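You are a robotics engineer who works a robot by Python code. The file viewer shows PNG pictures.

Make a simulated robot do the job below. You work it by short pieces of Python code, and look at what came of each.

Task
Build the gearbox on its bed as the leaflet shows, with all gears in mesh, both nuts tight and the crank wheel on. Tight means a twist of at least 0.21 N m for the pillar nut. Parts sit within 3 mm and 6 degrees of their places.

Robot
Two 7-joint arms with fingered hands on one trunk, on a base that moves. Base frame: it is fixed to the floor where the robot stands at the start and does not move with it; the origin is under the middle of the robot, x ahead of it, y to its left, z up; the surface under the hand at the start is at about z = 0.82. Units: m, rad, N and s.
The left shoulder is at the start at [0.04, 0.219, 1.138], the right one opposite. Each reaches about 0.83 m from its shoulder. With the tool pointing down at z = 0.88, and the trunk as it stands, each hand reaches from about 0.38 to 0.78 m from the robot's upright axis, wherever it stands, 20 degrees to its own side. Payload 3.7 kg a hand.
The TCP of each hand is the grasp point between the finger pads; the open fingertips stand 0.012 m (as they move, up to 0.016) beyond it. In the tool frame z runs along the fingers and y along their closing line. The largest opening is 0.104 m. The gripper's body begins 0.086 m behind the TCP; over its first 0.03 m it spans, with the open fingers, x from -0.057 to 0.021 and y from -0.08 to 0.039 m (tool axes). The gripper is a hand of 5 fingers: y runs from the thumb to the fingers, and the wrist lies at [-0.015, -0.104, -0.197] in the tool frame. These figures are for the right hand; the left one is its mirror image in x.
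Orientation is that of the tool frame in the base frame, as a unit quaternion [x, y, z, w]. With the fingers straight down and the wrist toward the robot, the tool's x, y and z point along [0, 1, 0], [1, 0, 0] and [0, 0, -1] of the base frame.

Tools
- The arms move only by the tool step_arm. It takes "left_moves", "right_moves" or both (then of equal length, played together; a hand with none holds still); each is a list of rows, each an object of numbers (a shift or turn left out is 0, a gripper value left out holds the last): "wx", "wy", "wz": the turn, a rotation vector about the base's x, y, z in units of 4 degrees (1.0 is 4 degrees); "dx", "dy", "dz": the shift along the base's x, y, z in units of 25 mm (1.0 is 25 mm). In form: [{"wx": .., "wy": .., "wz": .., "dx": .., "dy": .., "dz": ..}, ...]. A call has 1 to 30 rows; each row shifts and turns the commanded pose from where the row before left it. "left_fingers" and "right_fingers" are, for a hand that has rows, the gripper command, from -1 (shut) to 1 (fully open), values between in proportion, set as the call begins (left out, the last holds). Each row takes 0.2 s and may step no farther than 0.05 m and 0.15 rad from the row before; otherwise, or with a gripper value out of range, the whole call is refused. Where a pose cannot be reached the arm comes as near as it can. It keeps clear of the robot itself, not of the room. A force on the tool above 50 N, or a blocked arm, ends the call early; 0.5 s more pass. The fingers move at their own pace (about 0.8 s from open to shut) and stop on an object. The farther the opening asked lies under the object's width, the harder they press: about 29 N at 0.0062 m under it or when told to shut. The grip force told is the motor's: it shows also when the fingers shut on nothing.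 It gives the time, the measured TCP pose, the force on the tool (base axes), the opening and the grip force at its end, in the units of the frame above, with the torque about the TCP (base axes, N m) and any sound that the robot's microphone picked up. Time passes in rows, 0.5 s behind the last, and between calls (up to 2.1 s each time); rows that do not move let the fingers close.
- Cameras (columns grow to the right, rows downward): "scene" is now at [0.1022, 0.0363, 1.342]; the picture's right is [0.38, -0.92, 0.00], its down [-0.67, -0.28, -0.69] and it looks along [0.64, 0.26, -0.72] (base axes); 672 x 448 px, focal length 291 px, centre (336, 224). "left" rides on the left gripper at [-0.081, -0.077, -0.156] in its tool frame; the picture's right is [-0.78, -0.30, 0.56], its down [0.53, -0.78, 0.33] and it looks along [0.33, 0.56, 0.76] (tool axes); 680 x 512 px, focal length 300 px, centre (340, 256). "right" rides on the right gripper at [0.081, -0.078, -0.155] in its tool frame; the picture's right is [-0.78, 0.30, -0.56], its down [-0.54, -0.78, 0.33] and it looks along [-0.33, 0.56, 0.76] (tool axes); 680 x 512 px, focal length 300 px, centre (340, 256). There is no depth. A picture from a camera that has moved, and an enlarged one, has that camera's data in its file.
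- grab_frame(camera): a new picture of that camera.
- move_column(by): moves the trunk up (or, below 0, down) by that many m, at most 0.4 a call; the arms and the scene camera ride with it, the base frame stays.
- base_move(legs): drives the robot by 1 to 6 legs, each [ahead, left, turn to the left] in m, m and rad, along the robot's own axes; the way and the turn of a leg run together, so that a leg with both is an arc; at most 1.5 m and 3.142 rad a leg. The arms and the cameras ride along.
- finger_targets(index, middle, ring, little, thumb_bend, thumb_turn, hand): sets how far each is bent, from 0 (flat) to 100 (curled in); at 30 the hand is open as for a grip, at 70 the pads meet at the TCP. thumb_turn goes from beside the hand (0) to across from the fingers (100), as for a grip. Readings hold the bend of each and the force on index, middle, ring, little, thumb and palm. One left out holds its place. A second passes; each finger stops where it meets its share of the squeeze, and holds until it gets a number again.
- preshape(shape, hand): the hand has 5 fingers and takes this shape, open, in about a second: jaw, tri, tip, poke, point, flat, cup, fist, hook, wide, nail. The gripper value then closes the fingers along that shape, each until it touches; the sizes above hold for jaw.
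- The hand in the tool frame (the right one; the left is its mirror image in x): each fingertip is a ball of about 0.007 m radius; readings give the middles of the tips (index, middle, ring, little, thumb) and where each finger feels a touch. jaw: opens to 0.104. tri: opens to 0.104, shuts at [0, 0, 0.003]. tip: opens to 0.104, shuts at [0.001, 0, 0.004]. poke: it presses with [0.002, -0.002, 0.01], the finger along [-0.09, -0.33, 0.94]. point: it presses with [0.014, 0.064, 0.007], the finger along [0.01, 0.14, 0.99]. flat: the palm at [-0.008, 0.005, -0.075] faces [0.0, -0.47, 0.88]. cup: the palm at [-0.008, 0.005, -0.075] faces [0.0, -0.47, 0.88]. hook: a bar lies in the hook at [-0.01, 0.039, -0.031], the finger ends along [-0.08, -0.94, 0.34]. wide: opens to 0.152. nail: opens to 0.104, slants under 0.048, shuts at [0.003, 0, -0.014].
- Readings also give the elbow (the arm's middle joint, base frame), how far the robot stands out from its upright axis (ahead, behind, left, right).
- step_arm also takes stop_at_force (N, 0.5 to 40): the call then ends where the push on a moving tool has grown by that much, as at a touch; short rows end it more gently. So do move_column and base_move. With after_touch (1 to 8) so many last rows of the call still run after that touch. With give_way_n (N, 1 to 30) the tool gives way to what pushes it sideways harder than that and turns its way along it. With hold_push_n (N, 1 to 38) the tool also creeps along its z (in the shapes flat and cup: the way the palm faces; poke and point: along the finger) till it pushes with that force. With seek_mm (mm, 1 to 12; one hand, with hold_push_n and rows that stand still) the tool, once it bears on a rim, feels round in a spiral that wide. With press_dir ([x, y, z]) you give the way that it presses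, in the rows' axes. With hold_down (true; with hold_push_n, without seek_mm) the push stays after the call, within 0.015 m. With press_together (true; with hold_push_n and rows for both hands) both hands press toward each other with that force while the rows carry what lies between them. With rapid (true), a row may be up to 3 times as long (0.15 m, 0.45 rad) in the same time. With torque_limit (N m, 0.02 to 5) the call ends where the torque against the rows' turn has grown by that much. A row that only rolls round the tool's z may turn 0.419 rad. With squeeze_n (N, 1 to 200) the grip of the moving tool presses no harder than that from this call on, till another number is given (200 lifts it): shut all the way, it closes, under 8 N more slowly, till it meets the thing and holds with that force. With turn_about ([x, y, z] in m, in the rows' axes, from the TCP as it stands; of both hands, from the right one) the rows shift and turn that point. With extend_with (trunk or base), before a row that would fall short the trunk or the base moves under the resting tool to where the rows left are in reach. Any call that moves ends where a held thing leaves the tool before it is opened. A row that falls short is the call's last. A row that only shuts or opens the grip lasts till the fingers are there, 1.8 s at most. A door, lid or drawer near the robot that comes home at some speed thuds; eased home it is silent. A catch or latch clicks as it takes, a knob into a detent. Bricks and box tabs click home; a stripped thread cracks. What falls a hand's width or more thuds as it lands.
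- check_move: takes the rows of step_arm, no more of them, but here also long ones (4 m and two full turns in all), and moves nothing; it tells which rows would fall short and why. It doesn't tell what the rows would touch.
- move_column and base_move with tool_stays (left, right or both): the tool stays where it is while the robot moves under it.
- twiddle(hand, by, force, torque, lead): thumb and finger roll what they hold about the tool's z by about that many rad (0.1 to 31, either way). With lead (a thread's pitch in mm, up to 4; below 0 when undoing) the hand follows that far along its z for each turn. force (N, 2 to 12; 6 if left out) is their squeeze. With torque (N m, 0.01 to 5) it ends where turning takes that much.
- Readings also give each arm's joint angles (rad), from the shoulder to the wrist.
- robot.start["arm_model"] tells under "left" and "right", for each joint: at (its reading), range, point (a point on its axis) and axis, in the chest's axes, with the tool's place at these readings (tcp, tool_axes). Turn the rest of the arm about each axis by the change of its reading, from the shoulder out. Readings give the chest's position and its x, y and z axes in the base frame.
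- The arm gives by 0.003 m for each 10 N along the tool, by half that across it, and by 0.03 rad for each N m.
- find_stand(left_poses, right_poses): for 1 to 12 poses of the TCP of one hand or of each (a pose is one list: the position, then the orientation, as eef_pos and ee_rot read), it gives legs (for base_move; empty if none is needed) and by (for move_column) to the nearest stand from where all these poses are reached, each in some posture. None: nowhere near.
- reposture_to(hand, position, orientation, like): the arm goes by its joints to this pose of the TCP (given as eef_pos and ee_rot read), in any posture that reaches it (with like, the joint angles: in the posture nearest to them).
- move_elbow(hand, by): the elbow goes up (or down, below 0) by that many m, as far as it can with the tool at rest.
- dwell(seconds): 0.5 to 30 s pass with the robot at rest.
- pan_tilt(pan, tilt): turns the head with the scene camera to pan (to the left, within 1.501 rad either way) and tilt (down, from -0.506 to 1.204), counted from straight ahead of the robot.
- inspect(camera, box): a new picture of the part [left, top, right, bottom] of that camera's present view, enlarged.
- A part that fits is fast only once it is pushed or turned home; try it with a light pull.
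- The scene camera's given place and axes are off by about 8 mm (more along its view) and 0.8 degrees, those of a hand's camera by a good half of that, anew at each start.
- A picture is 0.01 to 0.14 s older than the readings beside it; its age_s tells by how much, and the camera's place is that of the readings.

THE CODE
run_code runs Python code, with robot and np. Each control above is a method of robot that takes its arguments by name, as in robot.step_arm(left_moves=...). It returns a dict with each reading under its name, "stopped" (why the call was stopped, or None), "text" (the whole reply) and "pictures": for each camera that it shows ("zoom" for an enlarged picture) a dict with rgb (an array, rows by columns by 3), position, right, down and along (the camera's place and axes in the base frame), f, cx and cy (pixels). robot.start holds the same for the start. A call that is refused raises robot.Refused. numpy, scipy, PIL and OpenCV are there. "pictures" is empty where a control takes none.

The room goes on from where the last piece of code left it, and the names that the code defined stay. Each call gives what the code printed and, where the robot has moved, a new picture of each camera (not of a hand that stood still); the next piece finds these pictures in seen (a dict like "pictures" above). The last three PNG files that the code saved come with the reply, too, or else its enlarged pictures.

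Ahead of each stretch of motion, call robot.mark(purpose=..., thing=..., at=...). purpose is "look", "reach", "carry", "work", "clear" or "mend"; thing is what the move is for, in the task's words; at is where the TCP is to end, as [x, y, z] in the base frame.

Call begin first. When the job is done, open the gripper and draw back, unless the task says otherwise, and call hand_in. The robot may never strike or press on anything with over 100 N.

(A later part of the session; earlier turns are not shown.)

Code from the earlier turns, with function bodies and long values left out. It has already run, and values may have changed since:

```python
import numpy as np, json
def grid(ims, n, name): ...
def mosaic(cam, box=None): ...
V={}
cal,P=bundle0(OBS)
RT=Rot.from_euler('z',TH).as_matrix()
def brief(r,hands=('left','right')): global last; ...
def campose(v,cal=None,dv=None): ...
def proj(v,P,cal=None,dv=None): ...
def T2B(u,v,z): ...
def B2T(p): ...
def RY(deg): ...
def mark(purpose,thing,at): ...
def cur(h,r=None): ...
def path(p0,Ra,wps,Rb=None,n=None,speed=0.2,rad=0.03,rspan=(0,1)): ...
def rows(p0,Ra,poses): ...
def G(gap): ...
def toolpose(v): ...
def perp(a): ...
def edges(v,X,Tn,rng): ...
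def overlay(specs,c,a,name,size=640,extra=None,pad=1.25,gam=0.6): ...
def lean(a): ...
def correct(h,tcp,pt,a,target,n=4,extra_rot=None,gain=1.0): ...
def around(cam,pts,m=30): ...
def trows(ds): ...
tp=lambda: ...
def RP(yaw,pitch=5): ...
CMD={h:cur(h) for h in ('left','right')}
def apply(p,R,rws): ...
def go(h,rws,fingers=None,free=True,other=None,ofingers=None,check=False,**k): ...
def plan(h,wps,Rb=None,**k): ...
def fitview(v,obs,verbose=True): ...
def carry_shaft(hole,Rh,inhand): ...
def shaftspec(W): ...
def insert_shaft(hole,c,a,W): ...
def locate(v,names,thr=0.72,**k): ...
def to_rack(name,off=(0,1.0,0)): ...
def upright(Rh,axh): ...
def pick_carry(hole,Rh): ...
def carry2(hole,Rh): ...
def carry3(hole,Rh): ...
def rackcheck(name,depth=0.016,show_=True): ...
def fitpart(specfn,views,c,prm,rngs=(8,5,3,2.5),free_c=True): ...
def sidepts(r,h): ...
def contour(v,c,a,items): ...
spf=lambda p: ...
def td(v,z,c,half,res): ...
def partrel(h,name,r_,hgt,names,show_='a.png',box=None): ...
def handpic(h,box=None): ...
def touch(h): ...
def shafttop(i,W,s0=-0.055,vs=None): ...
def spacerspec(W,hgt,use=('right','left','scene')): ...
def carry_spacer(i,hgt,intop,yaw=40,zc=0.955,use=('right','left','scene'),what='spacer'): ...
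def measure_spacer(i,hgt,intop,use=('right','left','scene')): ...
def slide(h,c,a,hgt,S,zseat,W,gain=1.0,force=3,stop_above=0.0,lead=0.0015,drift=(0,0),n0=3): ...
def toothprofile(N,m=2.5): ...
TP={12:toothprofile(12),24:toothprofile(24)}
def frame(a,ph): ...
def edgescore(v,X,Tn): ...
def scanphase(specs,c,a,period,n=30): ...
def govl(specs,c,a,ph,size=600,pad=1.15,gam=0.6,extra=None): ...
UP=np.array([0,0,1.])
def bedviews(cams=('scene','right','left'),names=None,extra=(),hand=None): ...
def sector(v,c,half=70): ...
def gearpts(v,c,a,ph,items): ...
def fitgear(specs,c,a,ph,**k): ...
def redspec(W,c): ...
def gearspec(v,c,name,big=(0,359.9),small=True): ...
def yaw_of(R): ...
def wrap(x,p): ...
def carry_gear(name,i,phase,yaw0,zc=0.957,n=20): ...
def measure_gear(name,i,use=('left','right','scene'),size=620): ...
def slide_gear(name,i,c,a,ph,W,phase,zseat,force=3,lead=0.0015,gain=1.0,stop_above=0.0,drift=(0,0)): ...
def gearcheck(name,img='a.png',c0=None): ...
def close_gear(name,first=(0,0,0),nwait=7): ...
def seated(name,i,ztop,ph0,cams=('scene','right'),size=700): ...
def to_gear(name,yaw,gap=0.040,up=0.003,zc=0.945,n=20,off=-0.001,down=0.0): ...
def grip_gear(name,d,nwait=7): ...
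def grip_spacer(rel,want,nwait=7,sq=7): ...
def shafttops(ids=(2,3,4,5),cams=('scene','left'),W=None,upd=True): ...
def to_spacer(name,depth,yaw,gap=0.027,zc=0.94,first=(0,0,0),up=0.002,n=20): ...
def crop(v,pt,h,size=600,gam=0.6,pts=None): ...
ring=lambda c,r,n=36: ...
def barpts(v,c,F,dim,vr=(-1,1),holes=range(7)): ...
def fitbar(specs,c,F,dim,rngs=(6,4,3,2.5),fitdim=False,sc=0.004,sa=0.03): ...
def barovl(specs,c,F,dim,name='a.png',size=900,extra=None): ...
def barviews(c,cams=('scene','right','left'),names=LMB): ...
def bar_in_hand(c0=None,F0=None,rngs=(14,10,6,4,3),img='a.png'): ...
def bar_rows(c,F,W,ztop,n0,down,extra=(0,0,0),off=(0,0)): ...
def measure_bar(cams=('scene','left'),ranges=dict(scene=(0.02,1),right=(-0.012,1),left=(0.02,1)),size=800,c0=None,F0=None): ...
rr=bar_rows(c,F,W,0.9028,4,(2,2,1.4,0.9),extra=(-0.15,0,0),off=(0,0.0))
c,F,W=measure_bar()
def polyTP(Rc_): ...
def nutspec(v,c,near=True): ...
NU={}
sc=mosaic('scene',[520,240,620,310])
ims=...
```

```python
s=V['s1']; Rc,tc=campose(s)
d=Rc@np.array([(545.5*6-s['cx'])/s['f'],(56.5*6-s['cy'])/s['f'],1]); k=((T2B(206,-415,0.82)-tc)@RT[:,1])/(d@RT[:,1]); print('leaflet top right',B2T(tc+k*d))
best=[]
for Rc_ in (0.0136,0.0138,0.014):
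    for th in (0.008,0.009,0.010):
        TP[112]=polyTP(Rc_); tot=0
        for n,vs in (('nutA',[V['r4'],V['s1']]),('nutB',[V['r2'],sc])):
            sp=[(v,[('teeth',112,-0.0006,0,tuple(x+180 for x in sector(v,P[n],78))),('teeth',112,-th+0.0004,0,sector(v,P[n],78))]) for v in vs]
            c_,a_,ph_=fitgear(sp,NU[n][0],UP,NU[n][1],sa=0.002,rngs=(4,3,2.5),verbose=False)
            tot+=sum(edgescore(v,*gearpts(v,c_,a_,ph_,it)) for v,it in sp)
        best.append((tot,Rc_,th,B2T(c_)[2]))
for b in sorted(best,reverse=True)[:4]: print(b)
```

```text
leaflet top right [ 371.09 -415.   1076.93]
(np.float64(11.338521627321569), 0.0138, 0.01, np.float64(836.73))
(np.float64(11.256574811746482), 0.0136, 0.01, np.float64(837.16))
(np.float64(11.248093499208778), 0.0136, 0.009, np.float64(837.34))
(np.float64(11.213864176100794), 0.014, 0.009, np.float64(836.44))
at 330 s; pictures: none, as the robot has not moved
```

```python
TP[112]=polyTP(0.0138)
def nutspec(v,c,near=True):
    s=sector(v,c,78); it=[('teeth',112,-0.0006,0,(s[0]+180,s[1]+180))]
    if near: it.append(('teeth',112,-0.0096,0,s))
    return it
for n in NU: NU[n]=(np.r_[NU[n][0][:2],0.8369],NU[n][1])
NB=np.array([-0.0005,0.001,0.0018])
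t,R=CMD['right']; Rg=RY(30); gN=NU['nutB'][0]-Rg@NB
mark('reach','pillar nut',gN)
p1=[(t,R),(t,R)]
p2=path(t,R,[np.r_[t[:2],0.945],T2B(-30,-270,0.94),gN+[0,0,0.045]],Rg,n=17,rad=0.035,rspan=(0.12,0.9))
r=go('right',rows(t,R,p1+p2),fingers=G(0.046),check=True)
r=robot.preshape(shape='tip',hand='right'); brief(r,['right']); print(r['right_fingertips'])
```

```text
t 335.8 stopped: None
  right [ 0.5255 -0.1689  0.8844] [0.374 0.928 0.001 0.001] F [-0.5, -0.1, 0.0] T [0.02, 0.01, 0.0] gap 0.0468 gf 0.0 ff [0.0, 0.0, 0.0, 0.1, 0.1, 0.0]
   ["right joints allow a turn about the tool's z of: [2.967, -2.793]"]
   meas-cmd [-0.8  0.6  0.7] [ 0. -3.  0.]
t 336.7 stopped: None
  right [ 0.5255 -0.1688  0.8843] [0.374 0.928 0.001 0.001] F [-0.3, 0.4, 0.1] T [0.02, 0.04, 0.0] gap 0.0969 gf 0.1 ff [0.0, 0.0, 0.1, 0.0, 0.0, 0.0]
   []
[[0.0004, 0.0559, 0.0022], [-0.0091, -0.0039, -0.0425], [-0.0249, -0.0071, -0.055], [-0.0369, -0.0079, -0.0619], [0.0001, -0.0591, 0.0018]]
at 337 s; pictures: scene, right
```

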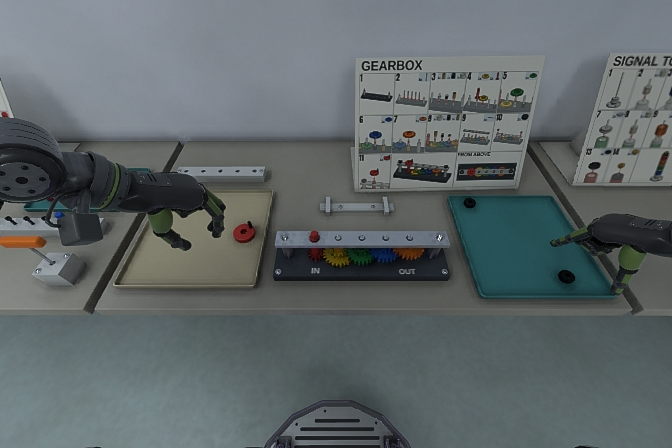

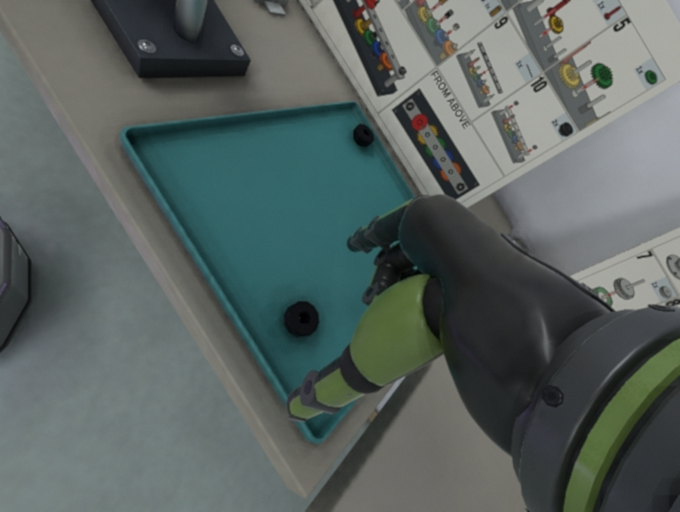

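```python
def nutrel(name=None,c0=None,ph0=None,near=True,sa=0.002,img='a.png'):
    v=mosaic('right',[270,240,400,380]); v['dv']=np.zeros(6); t,R=toolpose(v)
    if name: c0,ph0=NU[name]
    else: c0=t+R@c0; ph0=np.radians(yaw_of(R)+ph0)
    sp=[(v,nutspec(v,c0,near)+[('ring',.0042,-0.0008,'far')])]; best=None
    for dx in (-2,0,2):
        for dy in (-2,0,2):
            cc=c0+RT@np.array([dx,dy,0])/1000
            c_,a_,ph_=fitgear(sp,cc,UP,ph0,sa=sa,rngs=(8,5,3),sz=0.0015,verbose=False); s=edgescore(v,*gearpts(v,c_,a_,ph_,sp[0][1]))
            if best is None or s>best[0]: best=(s,c_,a_,ph_)
    c_,a_,ph_=fitgear(sp,best[1],best[2],best[3],sa=sa,rngs=(4,3,2.5),sz=0.0015)
    rel=R.T@(c_-t)*1000; print(B2T(c_),lean(a_),'phase',np.degrees(ph_),'rel',rel,'tcp',B2T(t),'yaw',yaw_of(R))
    grid(govl(sp,c_,a_,ph_,size=800,pad=1.3,gam=0.5,extra=[t+R@np.array(last['right_fingertips'][k]) for k in (0,4)]),1,img); return rel,np.degrees(ph_)-yaw_of(R)
r=go('right',plan('right',[gN+[0,0,0.005]],Rg,n=6),fingers=G(0.036),squeeze_n=200); touch('right')
rel,dp=nutrel('nutB')
```

```text
t 340.7 stopped: None
  right [ 0.5284 -0.1701  0.8449] [0.374 0.928 0.001 0.001] F [-0.4, -0.5, -0.1] T [-0.02, 0.01, -0.01] gap 0.0356 gf 0.1 ff [0.0, 0.0, 0.0, 0.0, 0.0, 0.0]
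   ["right joints allow a turn about the tool's z of: [0.175, -2.793]"]
   meas-cmd [ 1.6 -1.3  1.2] [ 0. -3.  0.]
   tips [  1.4  22.2   3.   -9.4  -3.8 -47.7   1.2 -23.9   1.8] bend [59.0, 93.0, 95.0, 96.0, 56.0, 100.0]
fit median |res| 0.57 inliers 0.85
[ -44.13 -406.46  834.56] [ 0.07 -0.01] phase 27.901893521796143 rel [-1.0358  1.5491 10.5396] tcp [ -45.99 -406.32  845.1 ] yaw 29.9530394454139
at 341 s; pictures: scene, right, a.png
```

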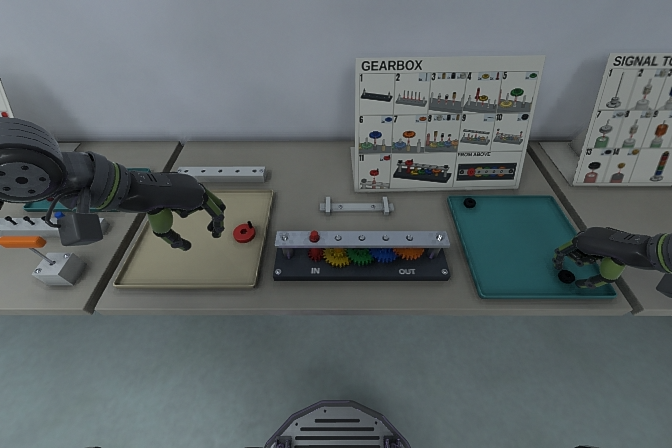

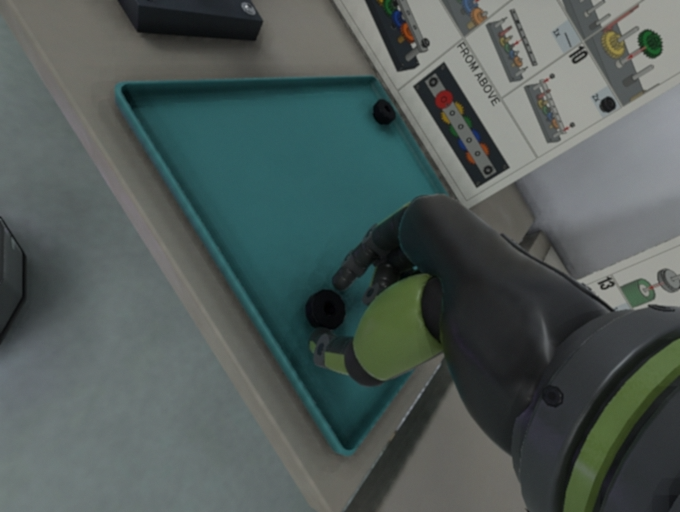

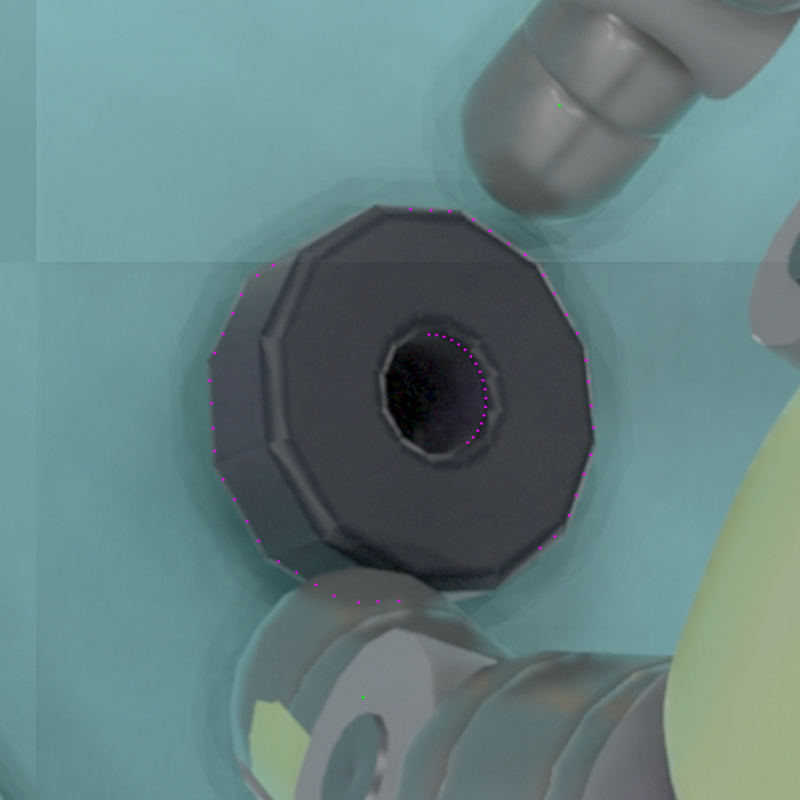

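```python
TP[112]=polyTP(0.01362)
dT=(CMD['right'][1]@np.array([0.6,-0.3,0]))@RT
r=go('right',trows([(dT[0],dT[1],-3),(0,0,-2.2),(0,0,-1.3)]),free=False,stop_at_force=2.5); touch('right'); print(B2T(cur('right')[0]))
r=go('right',trows([(0,0,0.6 if r['stopped'] else 0)])+[{}]*6,fingers=-1,squeeze_n=7,free=False); touch('right')
rel,dp=nutrel(c0=NB,ph0=dp,sa=0.03)
```

```text
t 341.6 stopped: None
  right [ 0.5275 -0.1692  0.8372] [0.374 0.928 0.001 0.001] F [-0.2, -0.5, 0.0] T [-0.03, 0.0, -0.03] gap 0.0368 gf 0.0 ff [0.0, 0.1, 0.1, 0.1, 0.0, 0.1]
   ["right joints allow a turn about the tool's z of: [0.175, -2.793]"]
   meas-cmd [ 0.9 -0.  -0.5] [ 0. -2.  0.]
   tips [  0.2  26.    4.3  -9.5  -3.9 -47.4  -0.4 -26.1   2.8] bend [56.0, 93.0, 95.0, 96.0, 56.0, 100.0]
[ -47.28 -406.65  837.2 ]
t 343.9 stopped: None
  right [ 0.5274 -0.1692  0.8373] [0.374 0.928 0.001 0.001] F [0.4, 0.3, -0.6] T [-0.02, -0.02, 0.01] gap 0.028 gf 7.0 ff [5.6, 0.1, 0.1, 0.0, 5.7, 0.1]
   ['left_mean force: [-0.14, 0.19, 0.03]', 'right_mean force: [-0.07, 0.05, 0.11]', 'right_touch: [[-0.0005, 0.0144, 0.0036], -, -, -, [-0.0003, -0.0126, 0.001]]', "right joints allow a turn about the tool's z of: [0.175, -2.793]"]
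   meas-cmd [ 0.8 -0.  -0.4] [ 0. -2.  0.]
   tips [  0.2  18.6   3.2  -8.1  -3.5 -58.3  -0.2 -19.3   2.1] bend [61.0, 100.0, 100.0, 100.0, 59.0, 100.0]
fit median |res| 0.43 inliers 0.87
[ -46.49 -405.51  840.23] [ 2.9  -3.49] phase 27.63581248235809 rel [-0.7759  0.9364 -1.5954] tcp [ -47.69 -405.31  838.64] yaw 30.008263006559194
at 344 s; pictures: scene, right, a.png
```

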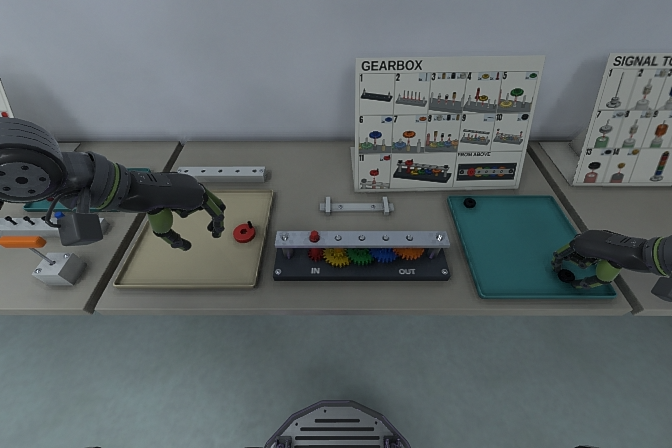

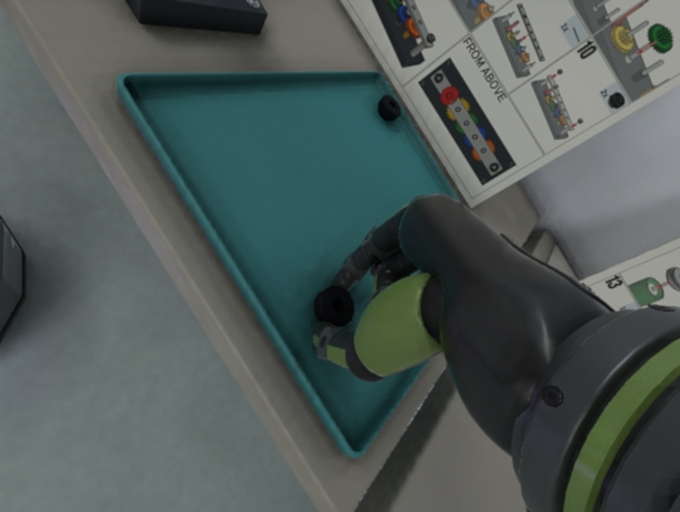

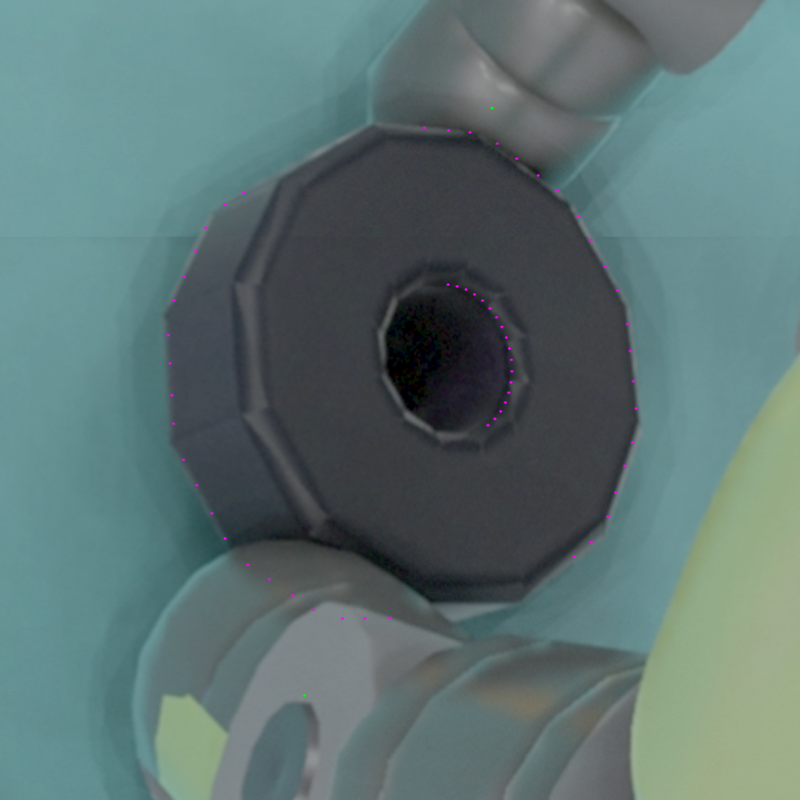

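```python
v=mosaic('right',[270,240,400,380]); v['dv']=np.zeros(6); t,R=toolpose(v); c0=t+R@np.array([-1.5,1.8,1.0])/1000
res=[]
for Rc_ in (0.0134,0.0136,0.0138,0.014):
    TP[112]=polyTP(Rc_)
    for top in (0.0004,0.0008):
      for th in (0.008,0.0087,0.0094,0.010):
        s=sector(v,c0,78); it=[('teeth',112,-top,0,(s[0]+180,s[1]+180)),('teeth',112,-th,0,(s[0]-10,s[1]-45)),('ring',.0042,-0.0008,'far')]
        c_,a_,ph_=fitgear([(v,it)],c0,UP,np.radians(27.7),sa=0.001,rngs=(6,4,3,2),sz=0.004,verbose=False)
        q,nrm,g=edges(v,*gearpts(v,c_,a_,ph_,it),3); e=((proj(v,gearpts(v,c_,a_,ph_,it)[0])-q)*nrm).sum(1)
        res.append((np.mean(np.minimum(np.abs(e),2)),Rc_,top,th,np.round(R.T@(c_-t)*1000,1)))
for x in sorted(res,key=lambda x:x[0])[:10]: print(x)
```

```text
(np.float64(0.6727272727272788), 0.0134, 0.0008, 0.01, array([-0.9,  1.3, -0.8]))
(np.float64(0.7727272727272791), 0.0134, 0.0008, 0.0094, array([ 0. ,  0.4, -2.4]))
(np.float64(0.8000000000000009), 0.0136, 0.0008, 0.01, array([-1.8,  2.3,  1. ]))
(np.float64(0.8000000000000069), 0.0136, 0.0004, 0.008, array([ 0.4,  0. , -2.3]))
(np.float64(0.854545454545461), 0.0134, 0.0004, 0.008, array([ 1.4, -1. , -4.3]))
(np.float64(0.9272727272727365), 0.0138, 0.0008, 0.01, array([-2.7,  3.3,  2.9]))
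(np.float64(0.9272727272727403), 0.0138, 0.0008, 0.008, array([ 0. ,  0.4, -1.8]))
(np.float64(0.9363636363636343), 0.0138, 0.0004, 0.008, array([-0.6,  1. , -0.4]))
(np.float64(0.9363636363636523), 0.014, 0.0008, 0.008, array([-0.9,  1.3,  0.1]))
(np.float64(0.9454545454545445), 0.0134, 0.0004, 0.01, array([-1.3,  1.9,  0.3]))
at 344 s; pictures: 3006_zoom.png, 3007_zoom.png, 3008_zoom.png
```

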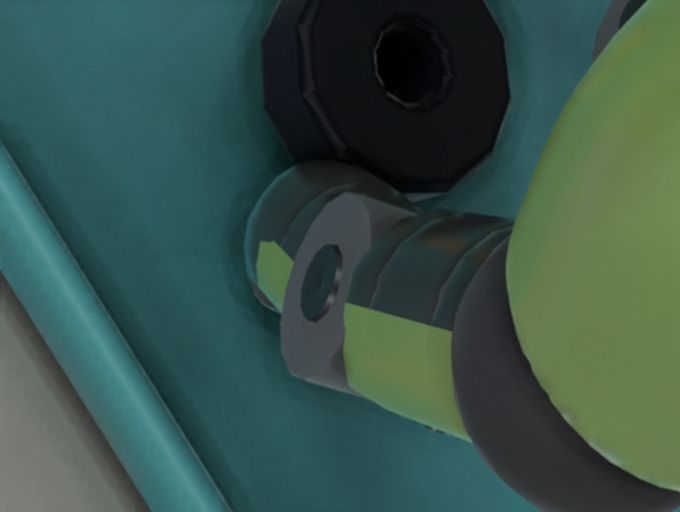

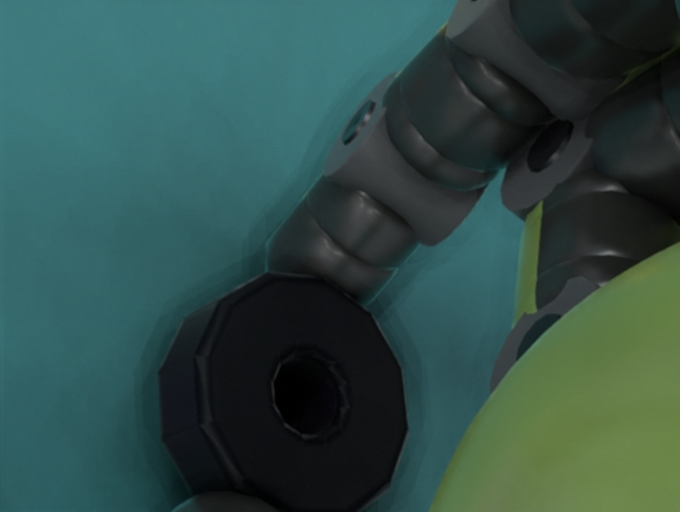

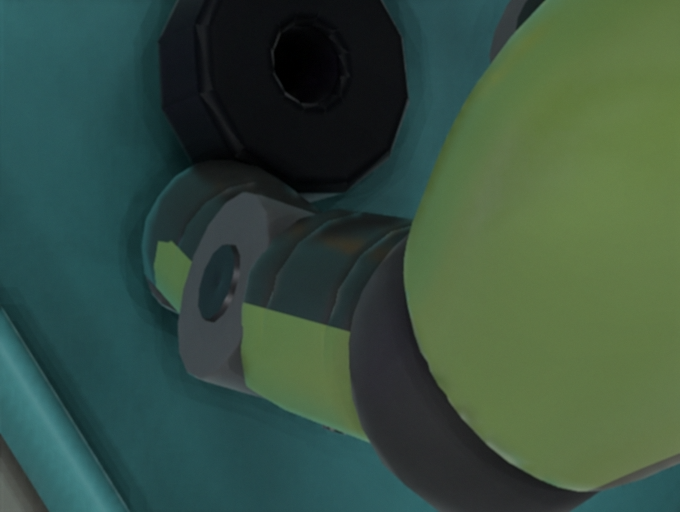

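```python
TP[112]=polyTP(0.01355); HN=0.0151
def nutspec(v,c,near=True):
    s=sector(v,c,78); it=[('teeth',112,-0.0008,0,(s[0]+180,s[1]+180))]
    if near: it.append(('teeth',112,-0.010,0,s))
    return it
NI=np.array([-1.6,2.1,0.5])/1000; dp=-2.3
def carry_nut(stud,yaw,n=22,zc=0.952):
    t,R=CMD['right']; Rh=RY(yaw); hov=P[stud]+[0,0,0.005+HN]-Rh@NI
    mark('carry','pillar nut onto the %s stud'%('left' if stud=='tL' else 'right'),hov)
    p1=[(t+[0,0,z],R) for z in (0.002,0.007)]
    p2=path(p1[-1][0],R,[np.r_[t[:2],zc],np.r_[hov[:2],zc],hov],Rh,n=n,rad=0.04,rspan=(0.15,0.88))
    r=go('right',rows(t,R,p1+p2),check=True); touch('right')
    if r['stopped']: raise RuntimeError
def measure_nut(stud,use=('right','left','scene'),scan=False,size=600,c0=None):
    W={}
    for cam in ('scene','right','left'):
        pts=[P[k] for k in ('sfl','sfr','sbr','tL','tR')]+[P[stud]+RT@np.array([a_,b_,z]) for a_ in (-.03,.03) for b_ in (-.03,.03) for z in (-0.02,0.03)]
        v=mosaic('scene',[255,195,475,290]) if cam=='scene' else around(cam,pts,m=10)
        locate(v,['sfl','sfr','sbr','OUT','IN']+[k for k in ('tL','tR') if k!=stud and k not in DONE]); W[cam]=v
    t,R=toolpose(W['right']); c0=t+R@NI if c0 is None else c0; ph0=np.radians(yaw_of(R)+dp)
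    sp=[(W[k],nutspec(W[k],c0)+[('ring',.0042,-0.0008,'far')]) for k in use]
    if scan: ph0=scanphase(sp,c0,UP,np.radians(30))
    c,a,ph=fitgear(sp,c0,UP,ph0,sa=0.04,rngs=(9,6,4,3,2.5))
    print('top',B2T(c),'bottom',B2T(c-a*HN),'lean',lean(a),'phase',np.degrees(ph),'stud',B2T(P[stud]),'inhand',R.T@(c-t)*1000,'yaw',yaw_of(R))
    grid(govl(sp,c,a,ph,size=size,pad=1.9,gam=0.5,extra=[P[stud]]),len(sp),'a.png'); return c,a,ph,W
DONE=[]
carry_nut('tL',45,n=24)
c,a,ph,W=measure_nut('tL')
```

```text
t 350.2 stopped: None
  right [0.4161 0.3779 0.9281] [0.25  0.968 0.001 0.   ] F [-0.1, -0.1, 0.5] T [-0.03, -0.01, -0.02] gap 0.028 gf 6.9 ff [5.4, 0.1, 0.0, 0.0, 5.5, 0.0]
   ['right_touch: [[0.0006, 0.0143, 0.0031], -, -, -, [0.0003, -0.0132, 0.003]]', "right joints allow a turn about the tool's z of: [2.269, -2.618]"]
   meas-cmd [ 0.2  2.1 -2.3] [ 2. -1. -1.]
   tips [  0.2  18.6   3.2  -8.   -2.2 -59.7  -0.2 -19.3   2.1] bend [61.0, 100.0, 100.0, 100.0, 59.0, 100.0]
scene dv [0.2 0.  0.3 0.  0.1 0. ] {'sfl': 0.1, 'sfr': 0.2, 'OUT': 0.1, 'IN': 0.1, 'tR': 0.4}
right dv [ 0.3  0.2 -0.1 -0.4  0.5  0.4] {'sfl': 0.3, 'IN': 0.2}
left dv [-1.   0.4 -0.6 -1.2 -0.7  0.3] {'sfl': 0.0, 'OUT': 0.1, 'IN': 0.1}
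fit median |res| 0.23 inliers 0.92
top [ -1.44 150.17 931.44] bottom [ -1.91 150.39 916.34] lean [ 1.8  -0.84] phase 41.92129908753339 stud [ -0.19 148.18 909.84] inhand [-1.0536  1.1943 -1.0863] yaw 44.92871211872676
at 350 s; pictures: scene, right, a.png
```

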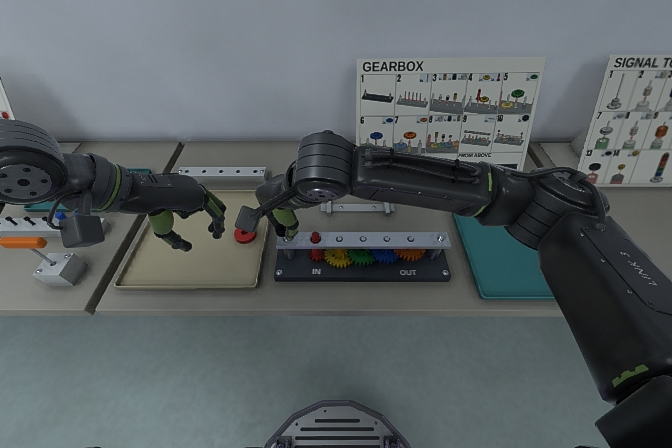

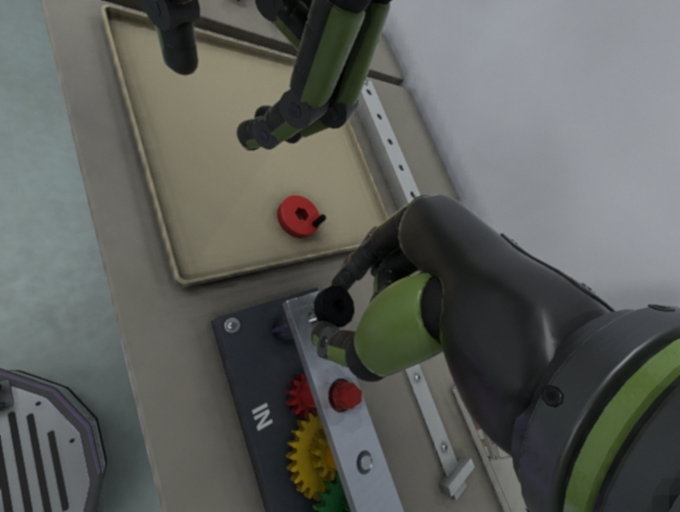

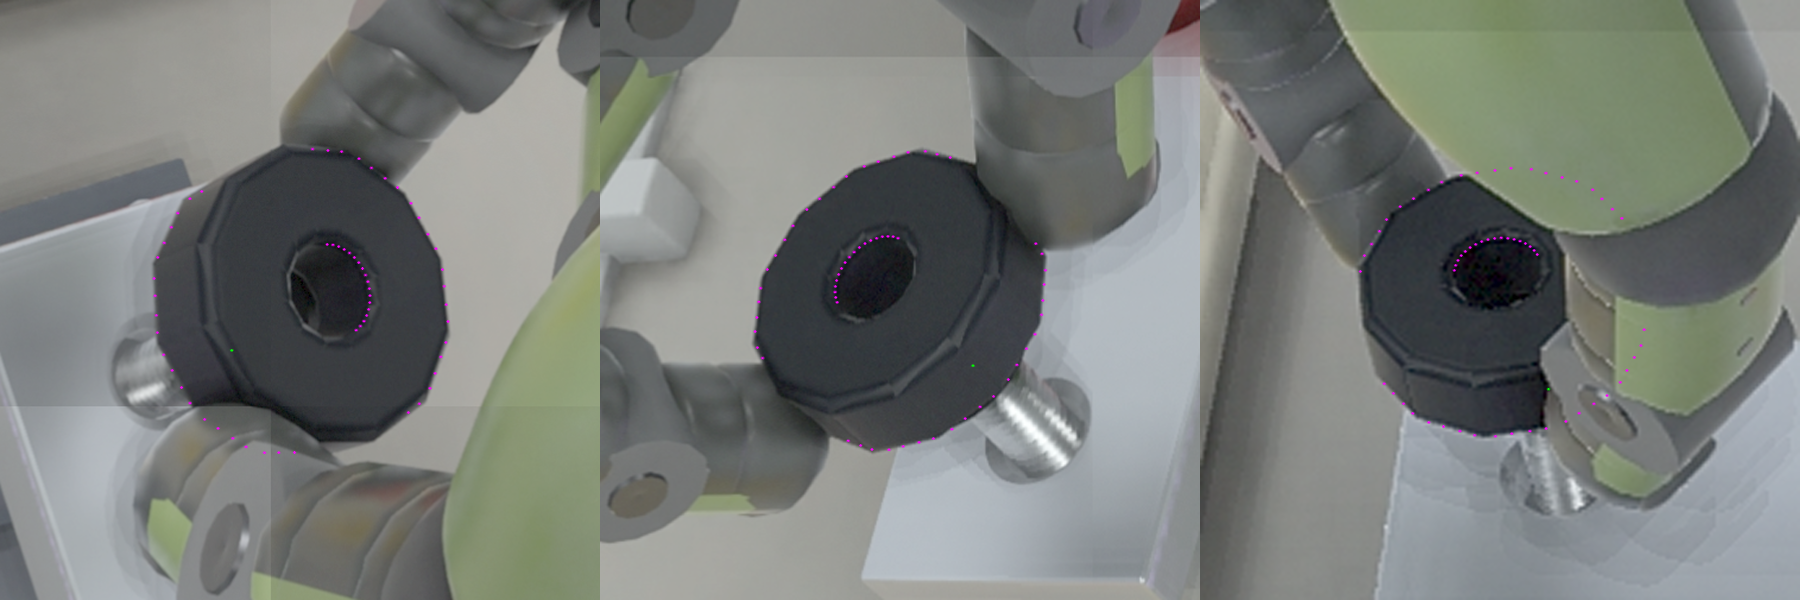

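```python
def set_nut(stud,c,a,W,gain=0.4,depth=7):
    tcp=toolpose(W['right'])[0]; bot=c-a*HN
    rws,dR=correct('right',tcp,bot,a,P[stud]+[0,0,0.002],n=3,gain=gain)
    rws+=trows([(0,0,-1.5)]*int((2+depth)/1.5))
    r=go('right',rws,free=False,stop_at_force=2.5); touch('right'); print(B2T(cur('right')[0])); return r
NI=np.array([-1.05,1.2,-1.0])/1000
r=set_nut('tL',c,a,W)
c,a,ph,W=measure_nut('tL')
```

```text
t 353.0 stopped: stopped in row 9 (right hand): the force on the tool changed by as much as was asked; the commanded pose now lies on the row's line, as far along as the tool got
  right [0.4183 0.3744 0.9153] [0.25  0.968 0.002 0.006] F [-1.5, 3.0, 1.0] T [0.01, 0.02, 0.02] gap 0.026 gf 6.8 ff [6.7, 0.1, 0.0, 0.0, 4.5, 0.1]
   ['right_touch: [[0.0011, 0.0152, 0.0042], -, -, -, [-0.0002, -0.0126, 0.0026]]', "right joints allow a turn about the tool's z of: [1.745, -2.618]", "stopped in row 9 (right hand): the force on the tool changed by as much as was asked; the commanded pose now lies on the row's line, as far along as the tool got"]
   tips [ -0.2  19.3   3.8  -8.   -2.2 -59.7   0.3 -17.7   2.1] bend [60.0, 100.0, 100.0, 100.0, 60.0, 100.0]
[ -1.45 145.92 915.3 ]
scene dv [ 0.1 -0.   0.2  0.   0.1  0. ] {'sfl': 0.1, 'sfr': 0.2, 'OUT': 0.0, 'IN': 0.1, 'tR': 0.4}
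right dv [ 0.1  0.1  0.6 -0.2  0.4 -0.5] {'sfl': 0.5, 'IN': 0.4}
left dv [-1.   0.4 -0.6 -1.2 -0.7  0.2] {'sfl': 0.1, 'OUT': 0.1, 'IN': 0.1}
fit median |res| 0.20 inliers 0.88
top [  0.01 148.04 917.42] bottom [ -0.26 148.22 902.32] lean [ 1.01 -0.7 ] phase 40.5879362939539 stud [ -0.19 148.18 909.84] inhand [-0.5622  2.2259 -0.3104] yaw 44.91414392880002
at 353 s; pictures: scene, right, a.png
```

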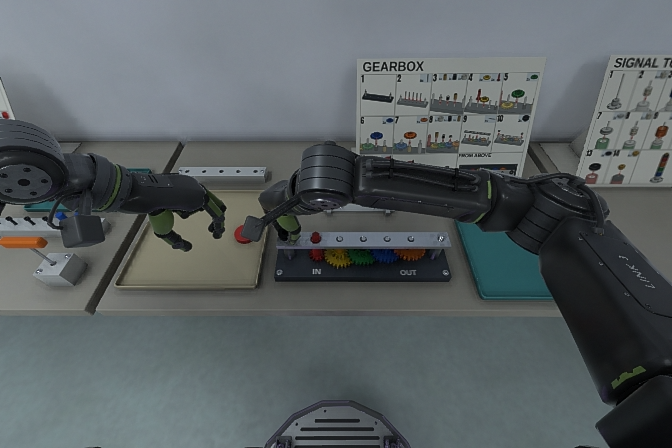

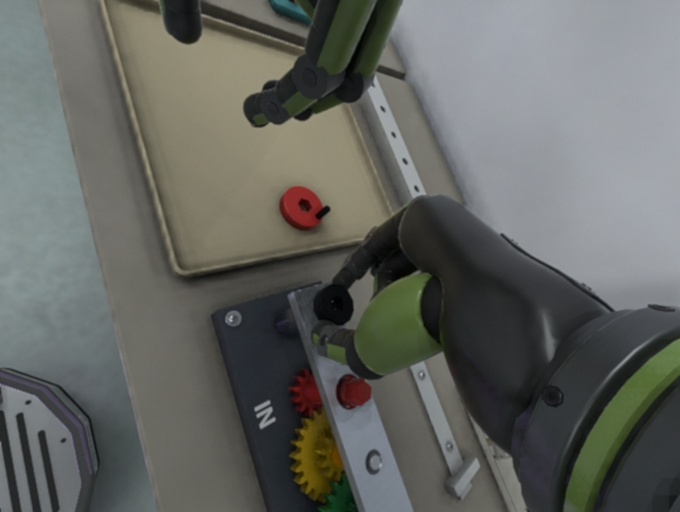

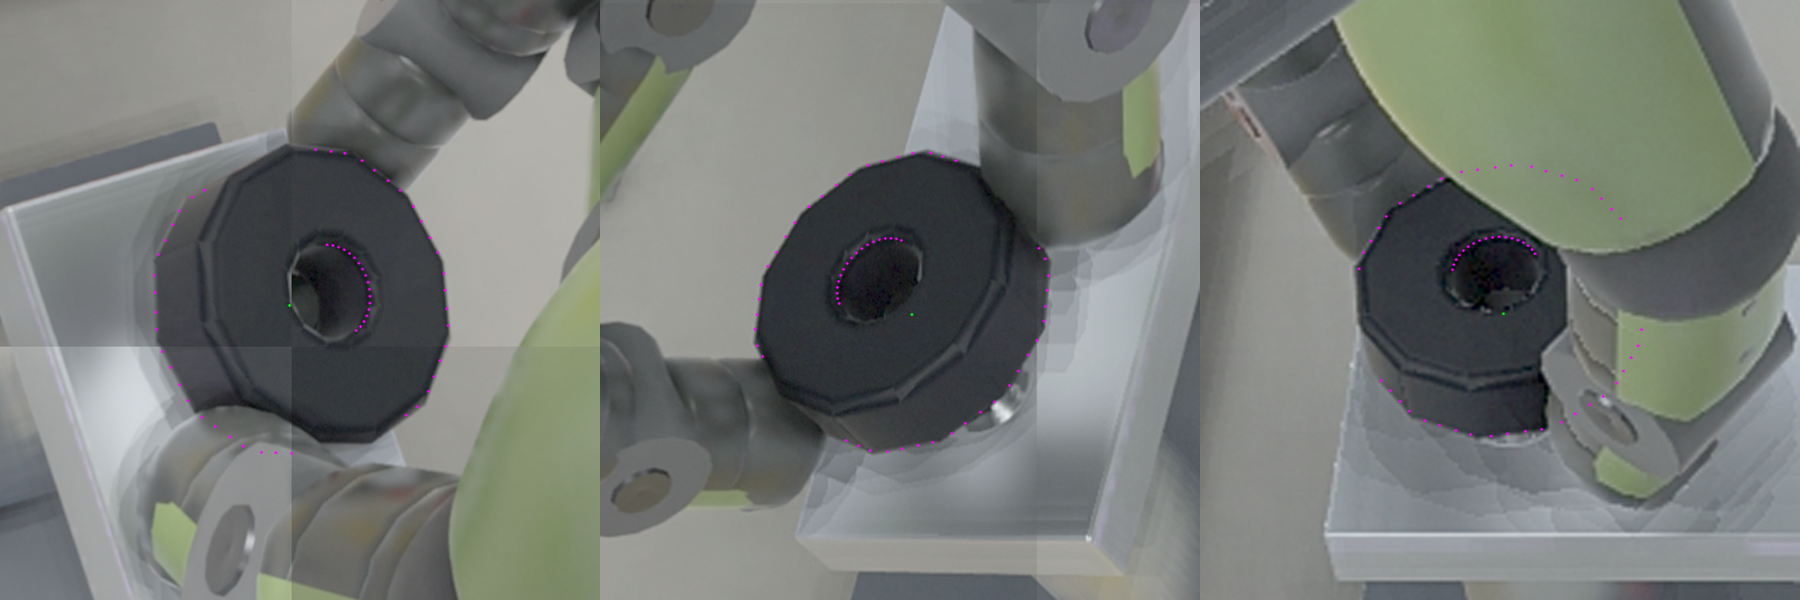

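```python
mark('work','pillar nut (screw down on the left stud)',np.r_[P['tL'][:2],0.9125])
r=go('right',trows([(0.1,0.8,0,-4),(0,0,0,-8),(0,0,0,-8),(0,0,0,-8),(0,0,0,-8),(0,0,0,-4)]),free=False,hold_push_n=2); touch('right'); print(B2T(cur('right')[0]))
NI=np.array([-1.2,1.7,-0.3])/1000; dp=-4
c,a,ph,W=measure_nut('tL')
```

```text
t 354.7 stopped: None
  right [0.4181 0.3749 0.9149] [ 0.567  0.823 -0.003  0.006] F [-1.1, 4.7, 3.5] T [0.01, -0.02, 0.06] gap 0.0251 gf 6.9 ff [6.9, 0.0, 0.0, 0.0, 5.4, 0.0]
   ['right_touch: [[0.0, 0.0146, 0.0034], -, -, -, [0.0001, -0.013, 0.0031]]', "right joints allow a turn about the tool's z of: [1.047, -3.316]"]
   tips [  0.4  19.8   3.7  -8.   -2.2 -59.7   0.2 -19.2   3.7] bend [60.0, 100.0, 100.0, 100.0, 61.0, 100.0]
[ -1.51 146.45 914.9 ]
scene dv [ 0.2  0.1  0.2 -0.   0.1 -0. ] {'sfl': 0.1, 'sfr': 0.1, 'OUT': 0.1, 'IN': 0.1}
right dv [ 0.2  0.5  1.6 -0.5 -0.3 -0.9] {'OUT': 0.3, 'IN': 0.6}
left dv [-1.   0.4 -0.6 -1.2 -0.8  0.2] {'sfl': 0.1, 'OUT': 0.1, 'IN': 0.1}
fit median |res| 0.47 inliers 0.81
top [  0.04 147.87 917.01] bottom [ -0.42 148.12 901.92] lean [ 1.76 -0.94] phase 1.9542874125005727 stud [ -0.19 148.18 909.84] inhand [ 0.0446  1.5376 -1.4727] yaw 4.904415073738572
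at 355 s; pictures: scene, right, a.png
```

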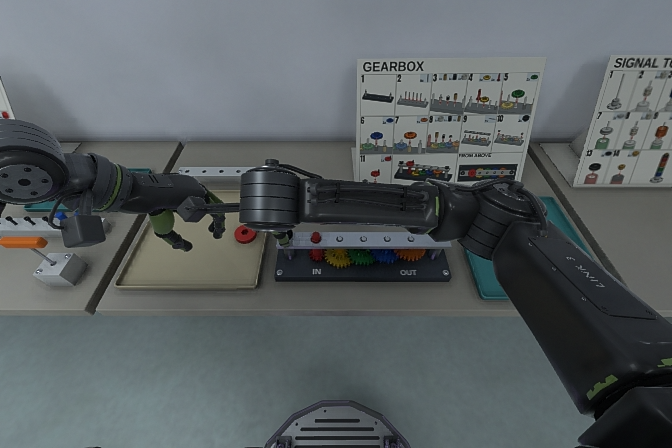

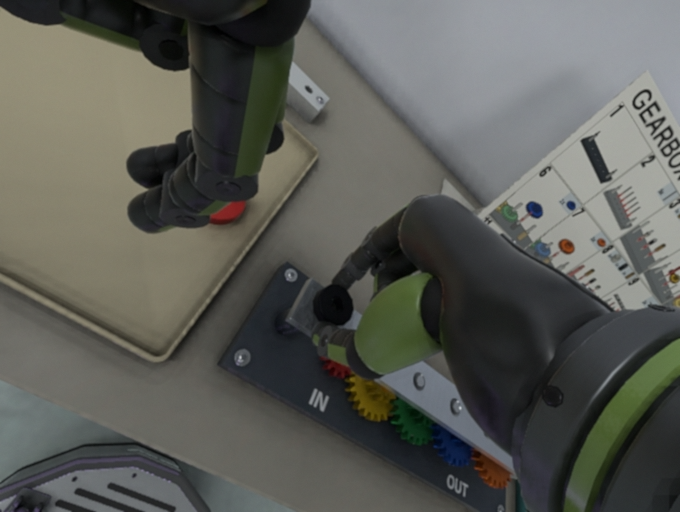

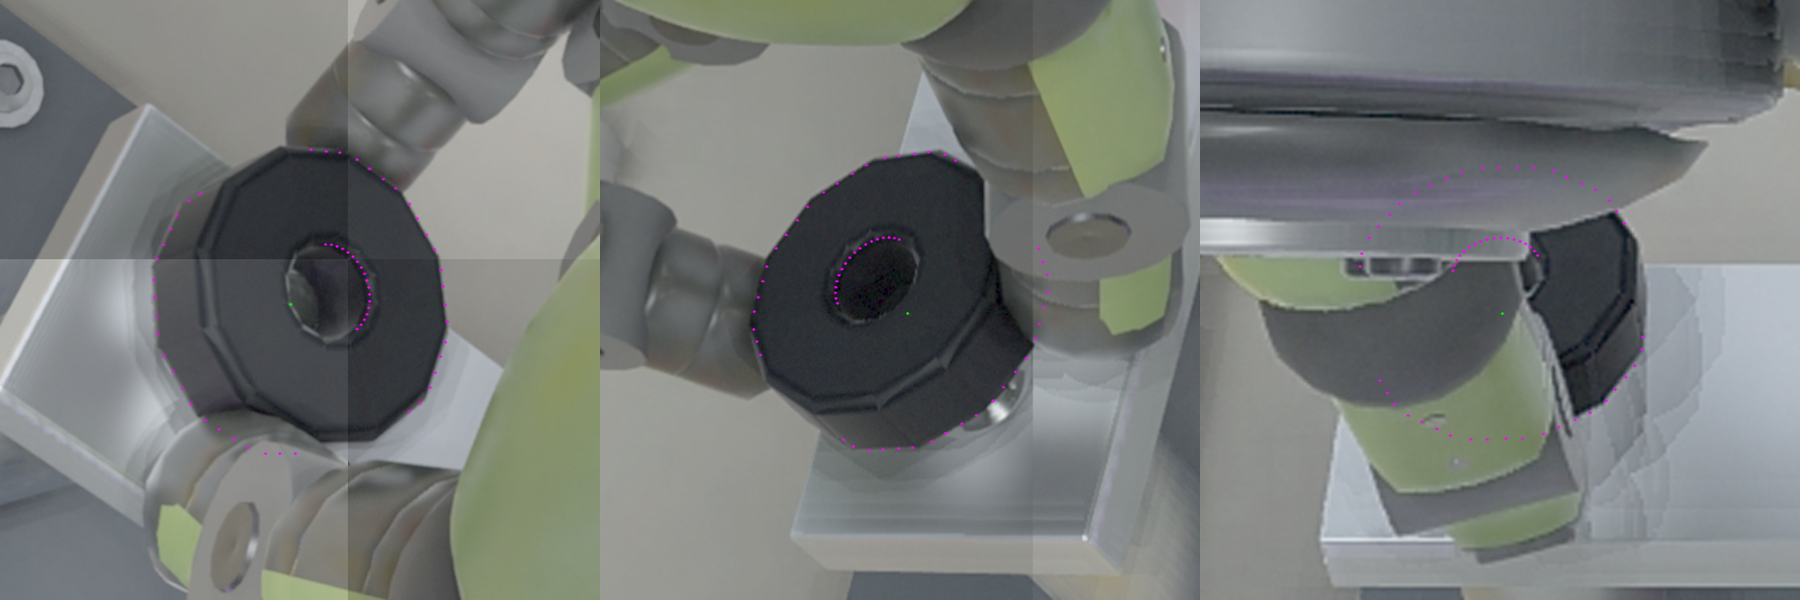

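```python
tl,Rl=CMD['left']; tgl=T2B(-55,340,0.97)
mark('clear','left hand (make room for turning the pillar nut)',tgl)
lr=plan('left',[tgl],RY(-45),n=6)
rr=trows([(0.2,0.7,0.4),(0.1,0.5,0.3)])+[{}]*4
r=go('right',rr,other=lr,check=True); touch('right')
```

```text
t 356.8 stopped: None
  right [0.4177 0.3753 0.9166] [ 0.566  0.824 -0.005  0.007] F [0.0, 1.8, 2.8] T [0.03, 0.0, 0.0] gap 0.025 gf 6.9 ff [6.3, 0.0, 0.0, 0.1, 5.9, 0.0]
  left [0.3118 0.5468 0.9704] [ 0.86   0.51  -0.001 -0.001] F [0.5, 0.8, 0.7] T [-0.02, 0.01, 0.01] gap 0.0304 gf 0.0 ff [0.0, 0.1, 0.0, 0.1, 0.0, 0.0]
   ['right_touch: [[-0.0001, 0.0143, 0.0043], -, -, -, [-0.0009, -0.0132, 0.0031]]', "left joints allow a turn about the tool's z of: [3.142, -2.618]", "right joints allow a turn about the tool's z of: [1.571, -3.142]"]
   meas-cmd [-0.6 -0.7  1. ] [-4.  2.  3.]
   meas-cmd [-1.   1.1  0.4] [1. 2. 4.]
   tips [  0.4  19.8   3.7  -8.   -2.2 -59.7  -1.1 -18.    3.6] bend [60.0, 100.0, 100.0, 100.0, 61.0, 100.0]
at 357 s; pictures: scene, left
```

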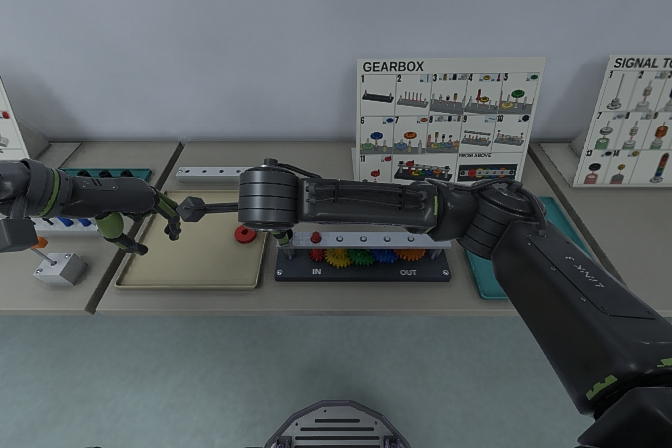

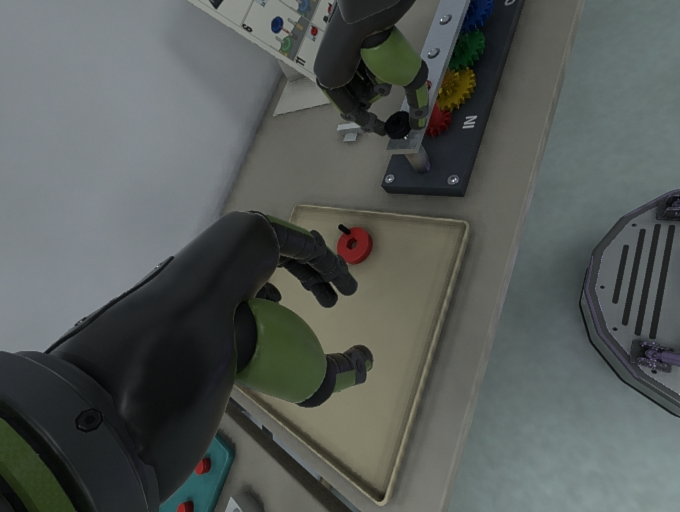

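```python
mark('work','pillar nut (screw down on the left stud)',np.r_[P['tL'][:2],0.9125])
r=robot.twiddle(hand='right',by=6.3,force=6,torque=0.3,lead=1.25); brief(r,['right']); touch('right'); CMD['right']=cur('right'); print(B2T(cur('right')[0]),yaw_of(cur('right')[1]))
c,a,ph,W=measure_nut('tL',use=('right','left'),scan=True,c0=np.r_[P['tL'][:2],0.916])
```

```text
t 375.4 stopped: None
  right [0.4187 0.3758 0.9139] [ 0.566  0.824 -0.005  0.007] F [1.2, -0.4, -0.5] T [0.02, -0.01, -0.02] gap 0.0329 gf 0.1 ff [0.0, 0.0, 0.0, 0.1, 0.1, 0.0]
   ['fingers rolled: 6.283', 'strokes: 9']
   tips [  3.8  22.6   3.5  -7.2  -2.3 -50.5  -6.7 -22.6   2.5] bend [58.0, 96.0, 98.0, 99.0, 59.0, 100.0]
[ -0.68 147.15 913.9 ] 4.930733987081679
scene dv [ 0.2  0.   0.2 -0.   0.1 -0. ] {'sfl': 0.1, 'sfr': 0.1, 'OUT': 0.0, 'IN': 0.1}
right dv [-0.2  0.1  1.6 -0.5  0.3 -0.1] {'OUT': 0.3, 'IN': 0.5}
left dv [-0.   0.2 -0.6 -0.1 -0.5 -0.1] {'sfl': 0.3, 'IN': 0.3}
fit median |res| 0.37 inliers 0.93
top [  0.7  147.31 914.29] bottom [  0.77 147.37 899.19] lean [-0.28 -0.25] phase 24.334094583803815 stud [ -0.19 148.18 909.84] inhand [-0.8916  1.9068  0.6706] yaw 4.956511632719963
at 375 s; pictures: scene, right, a.png
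```

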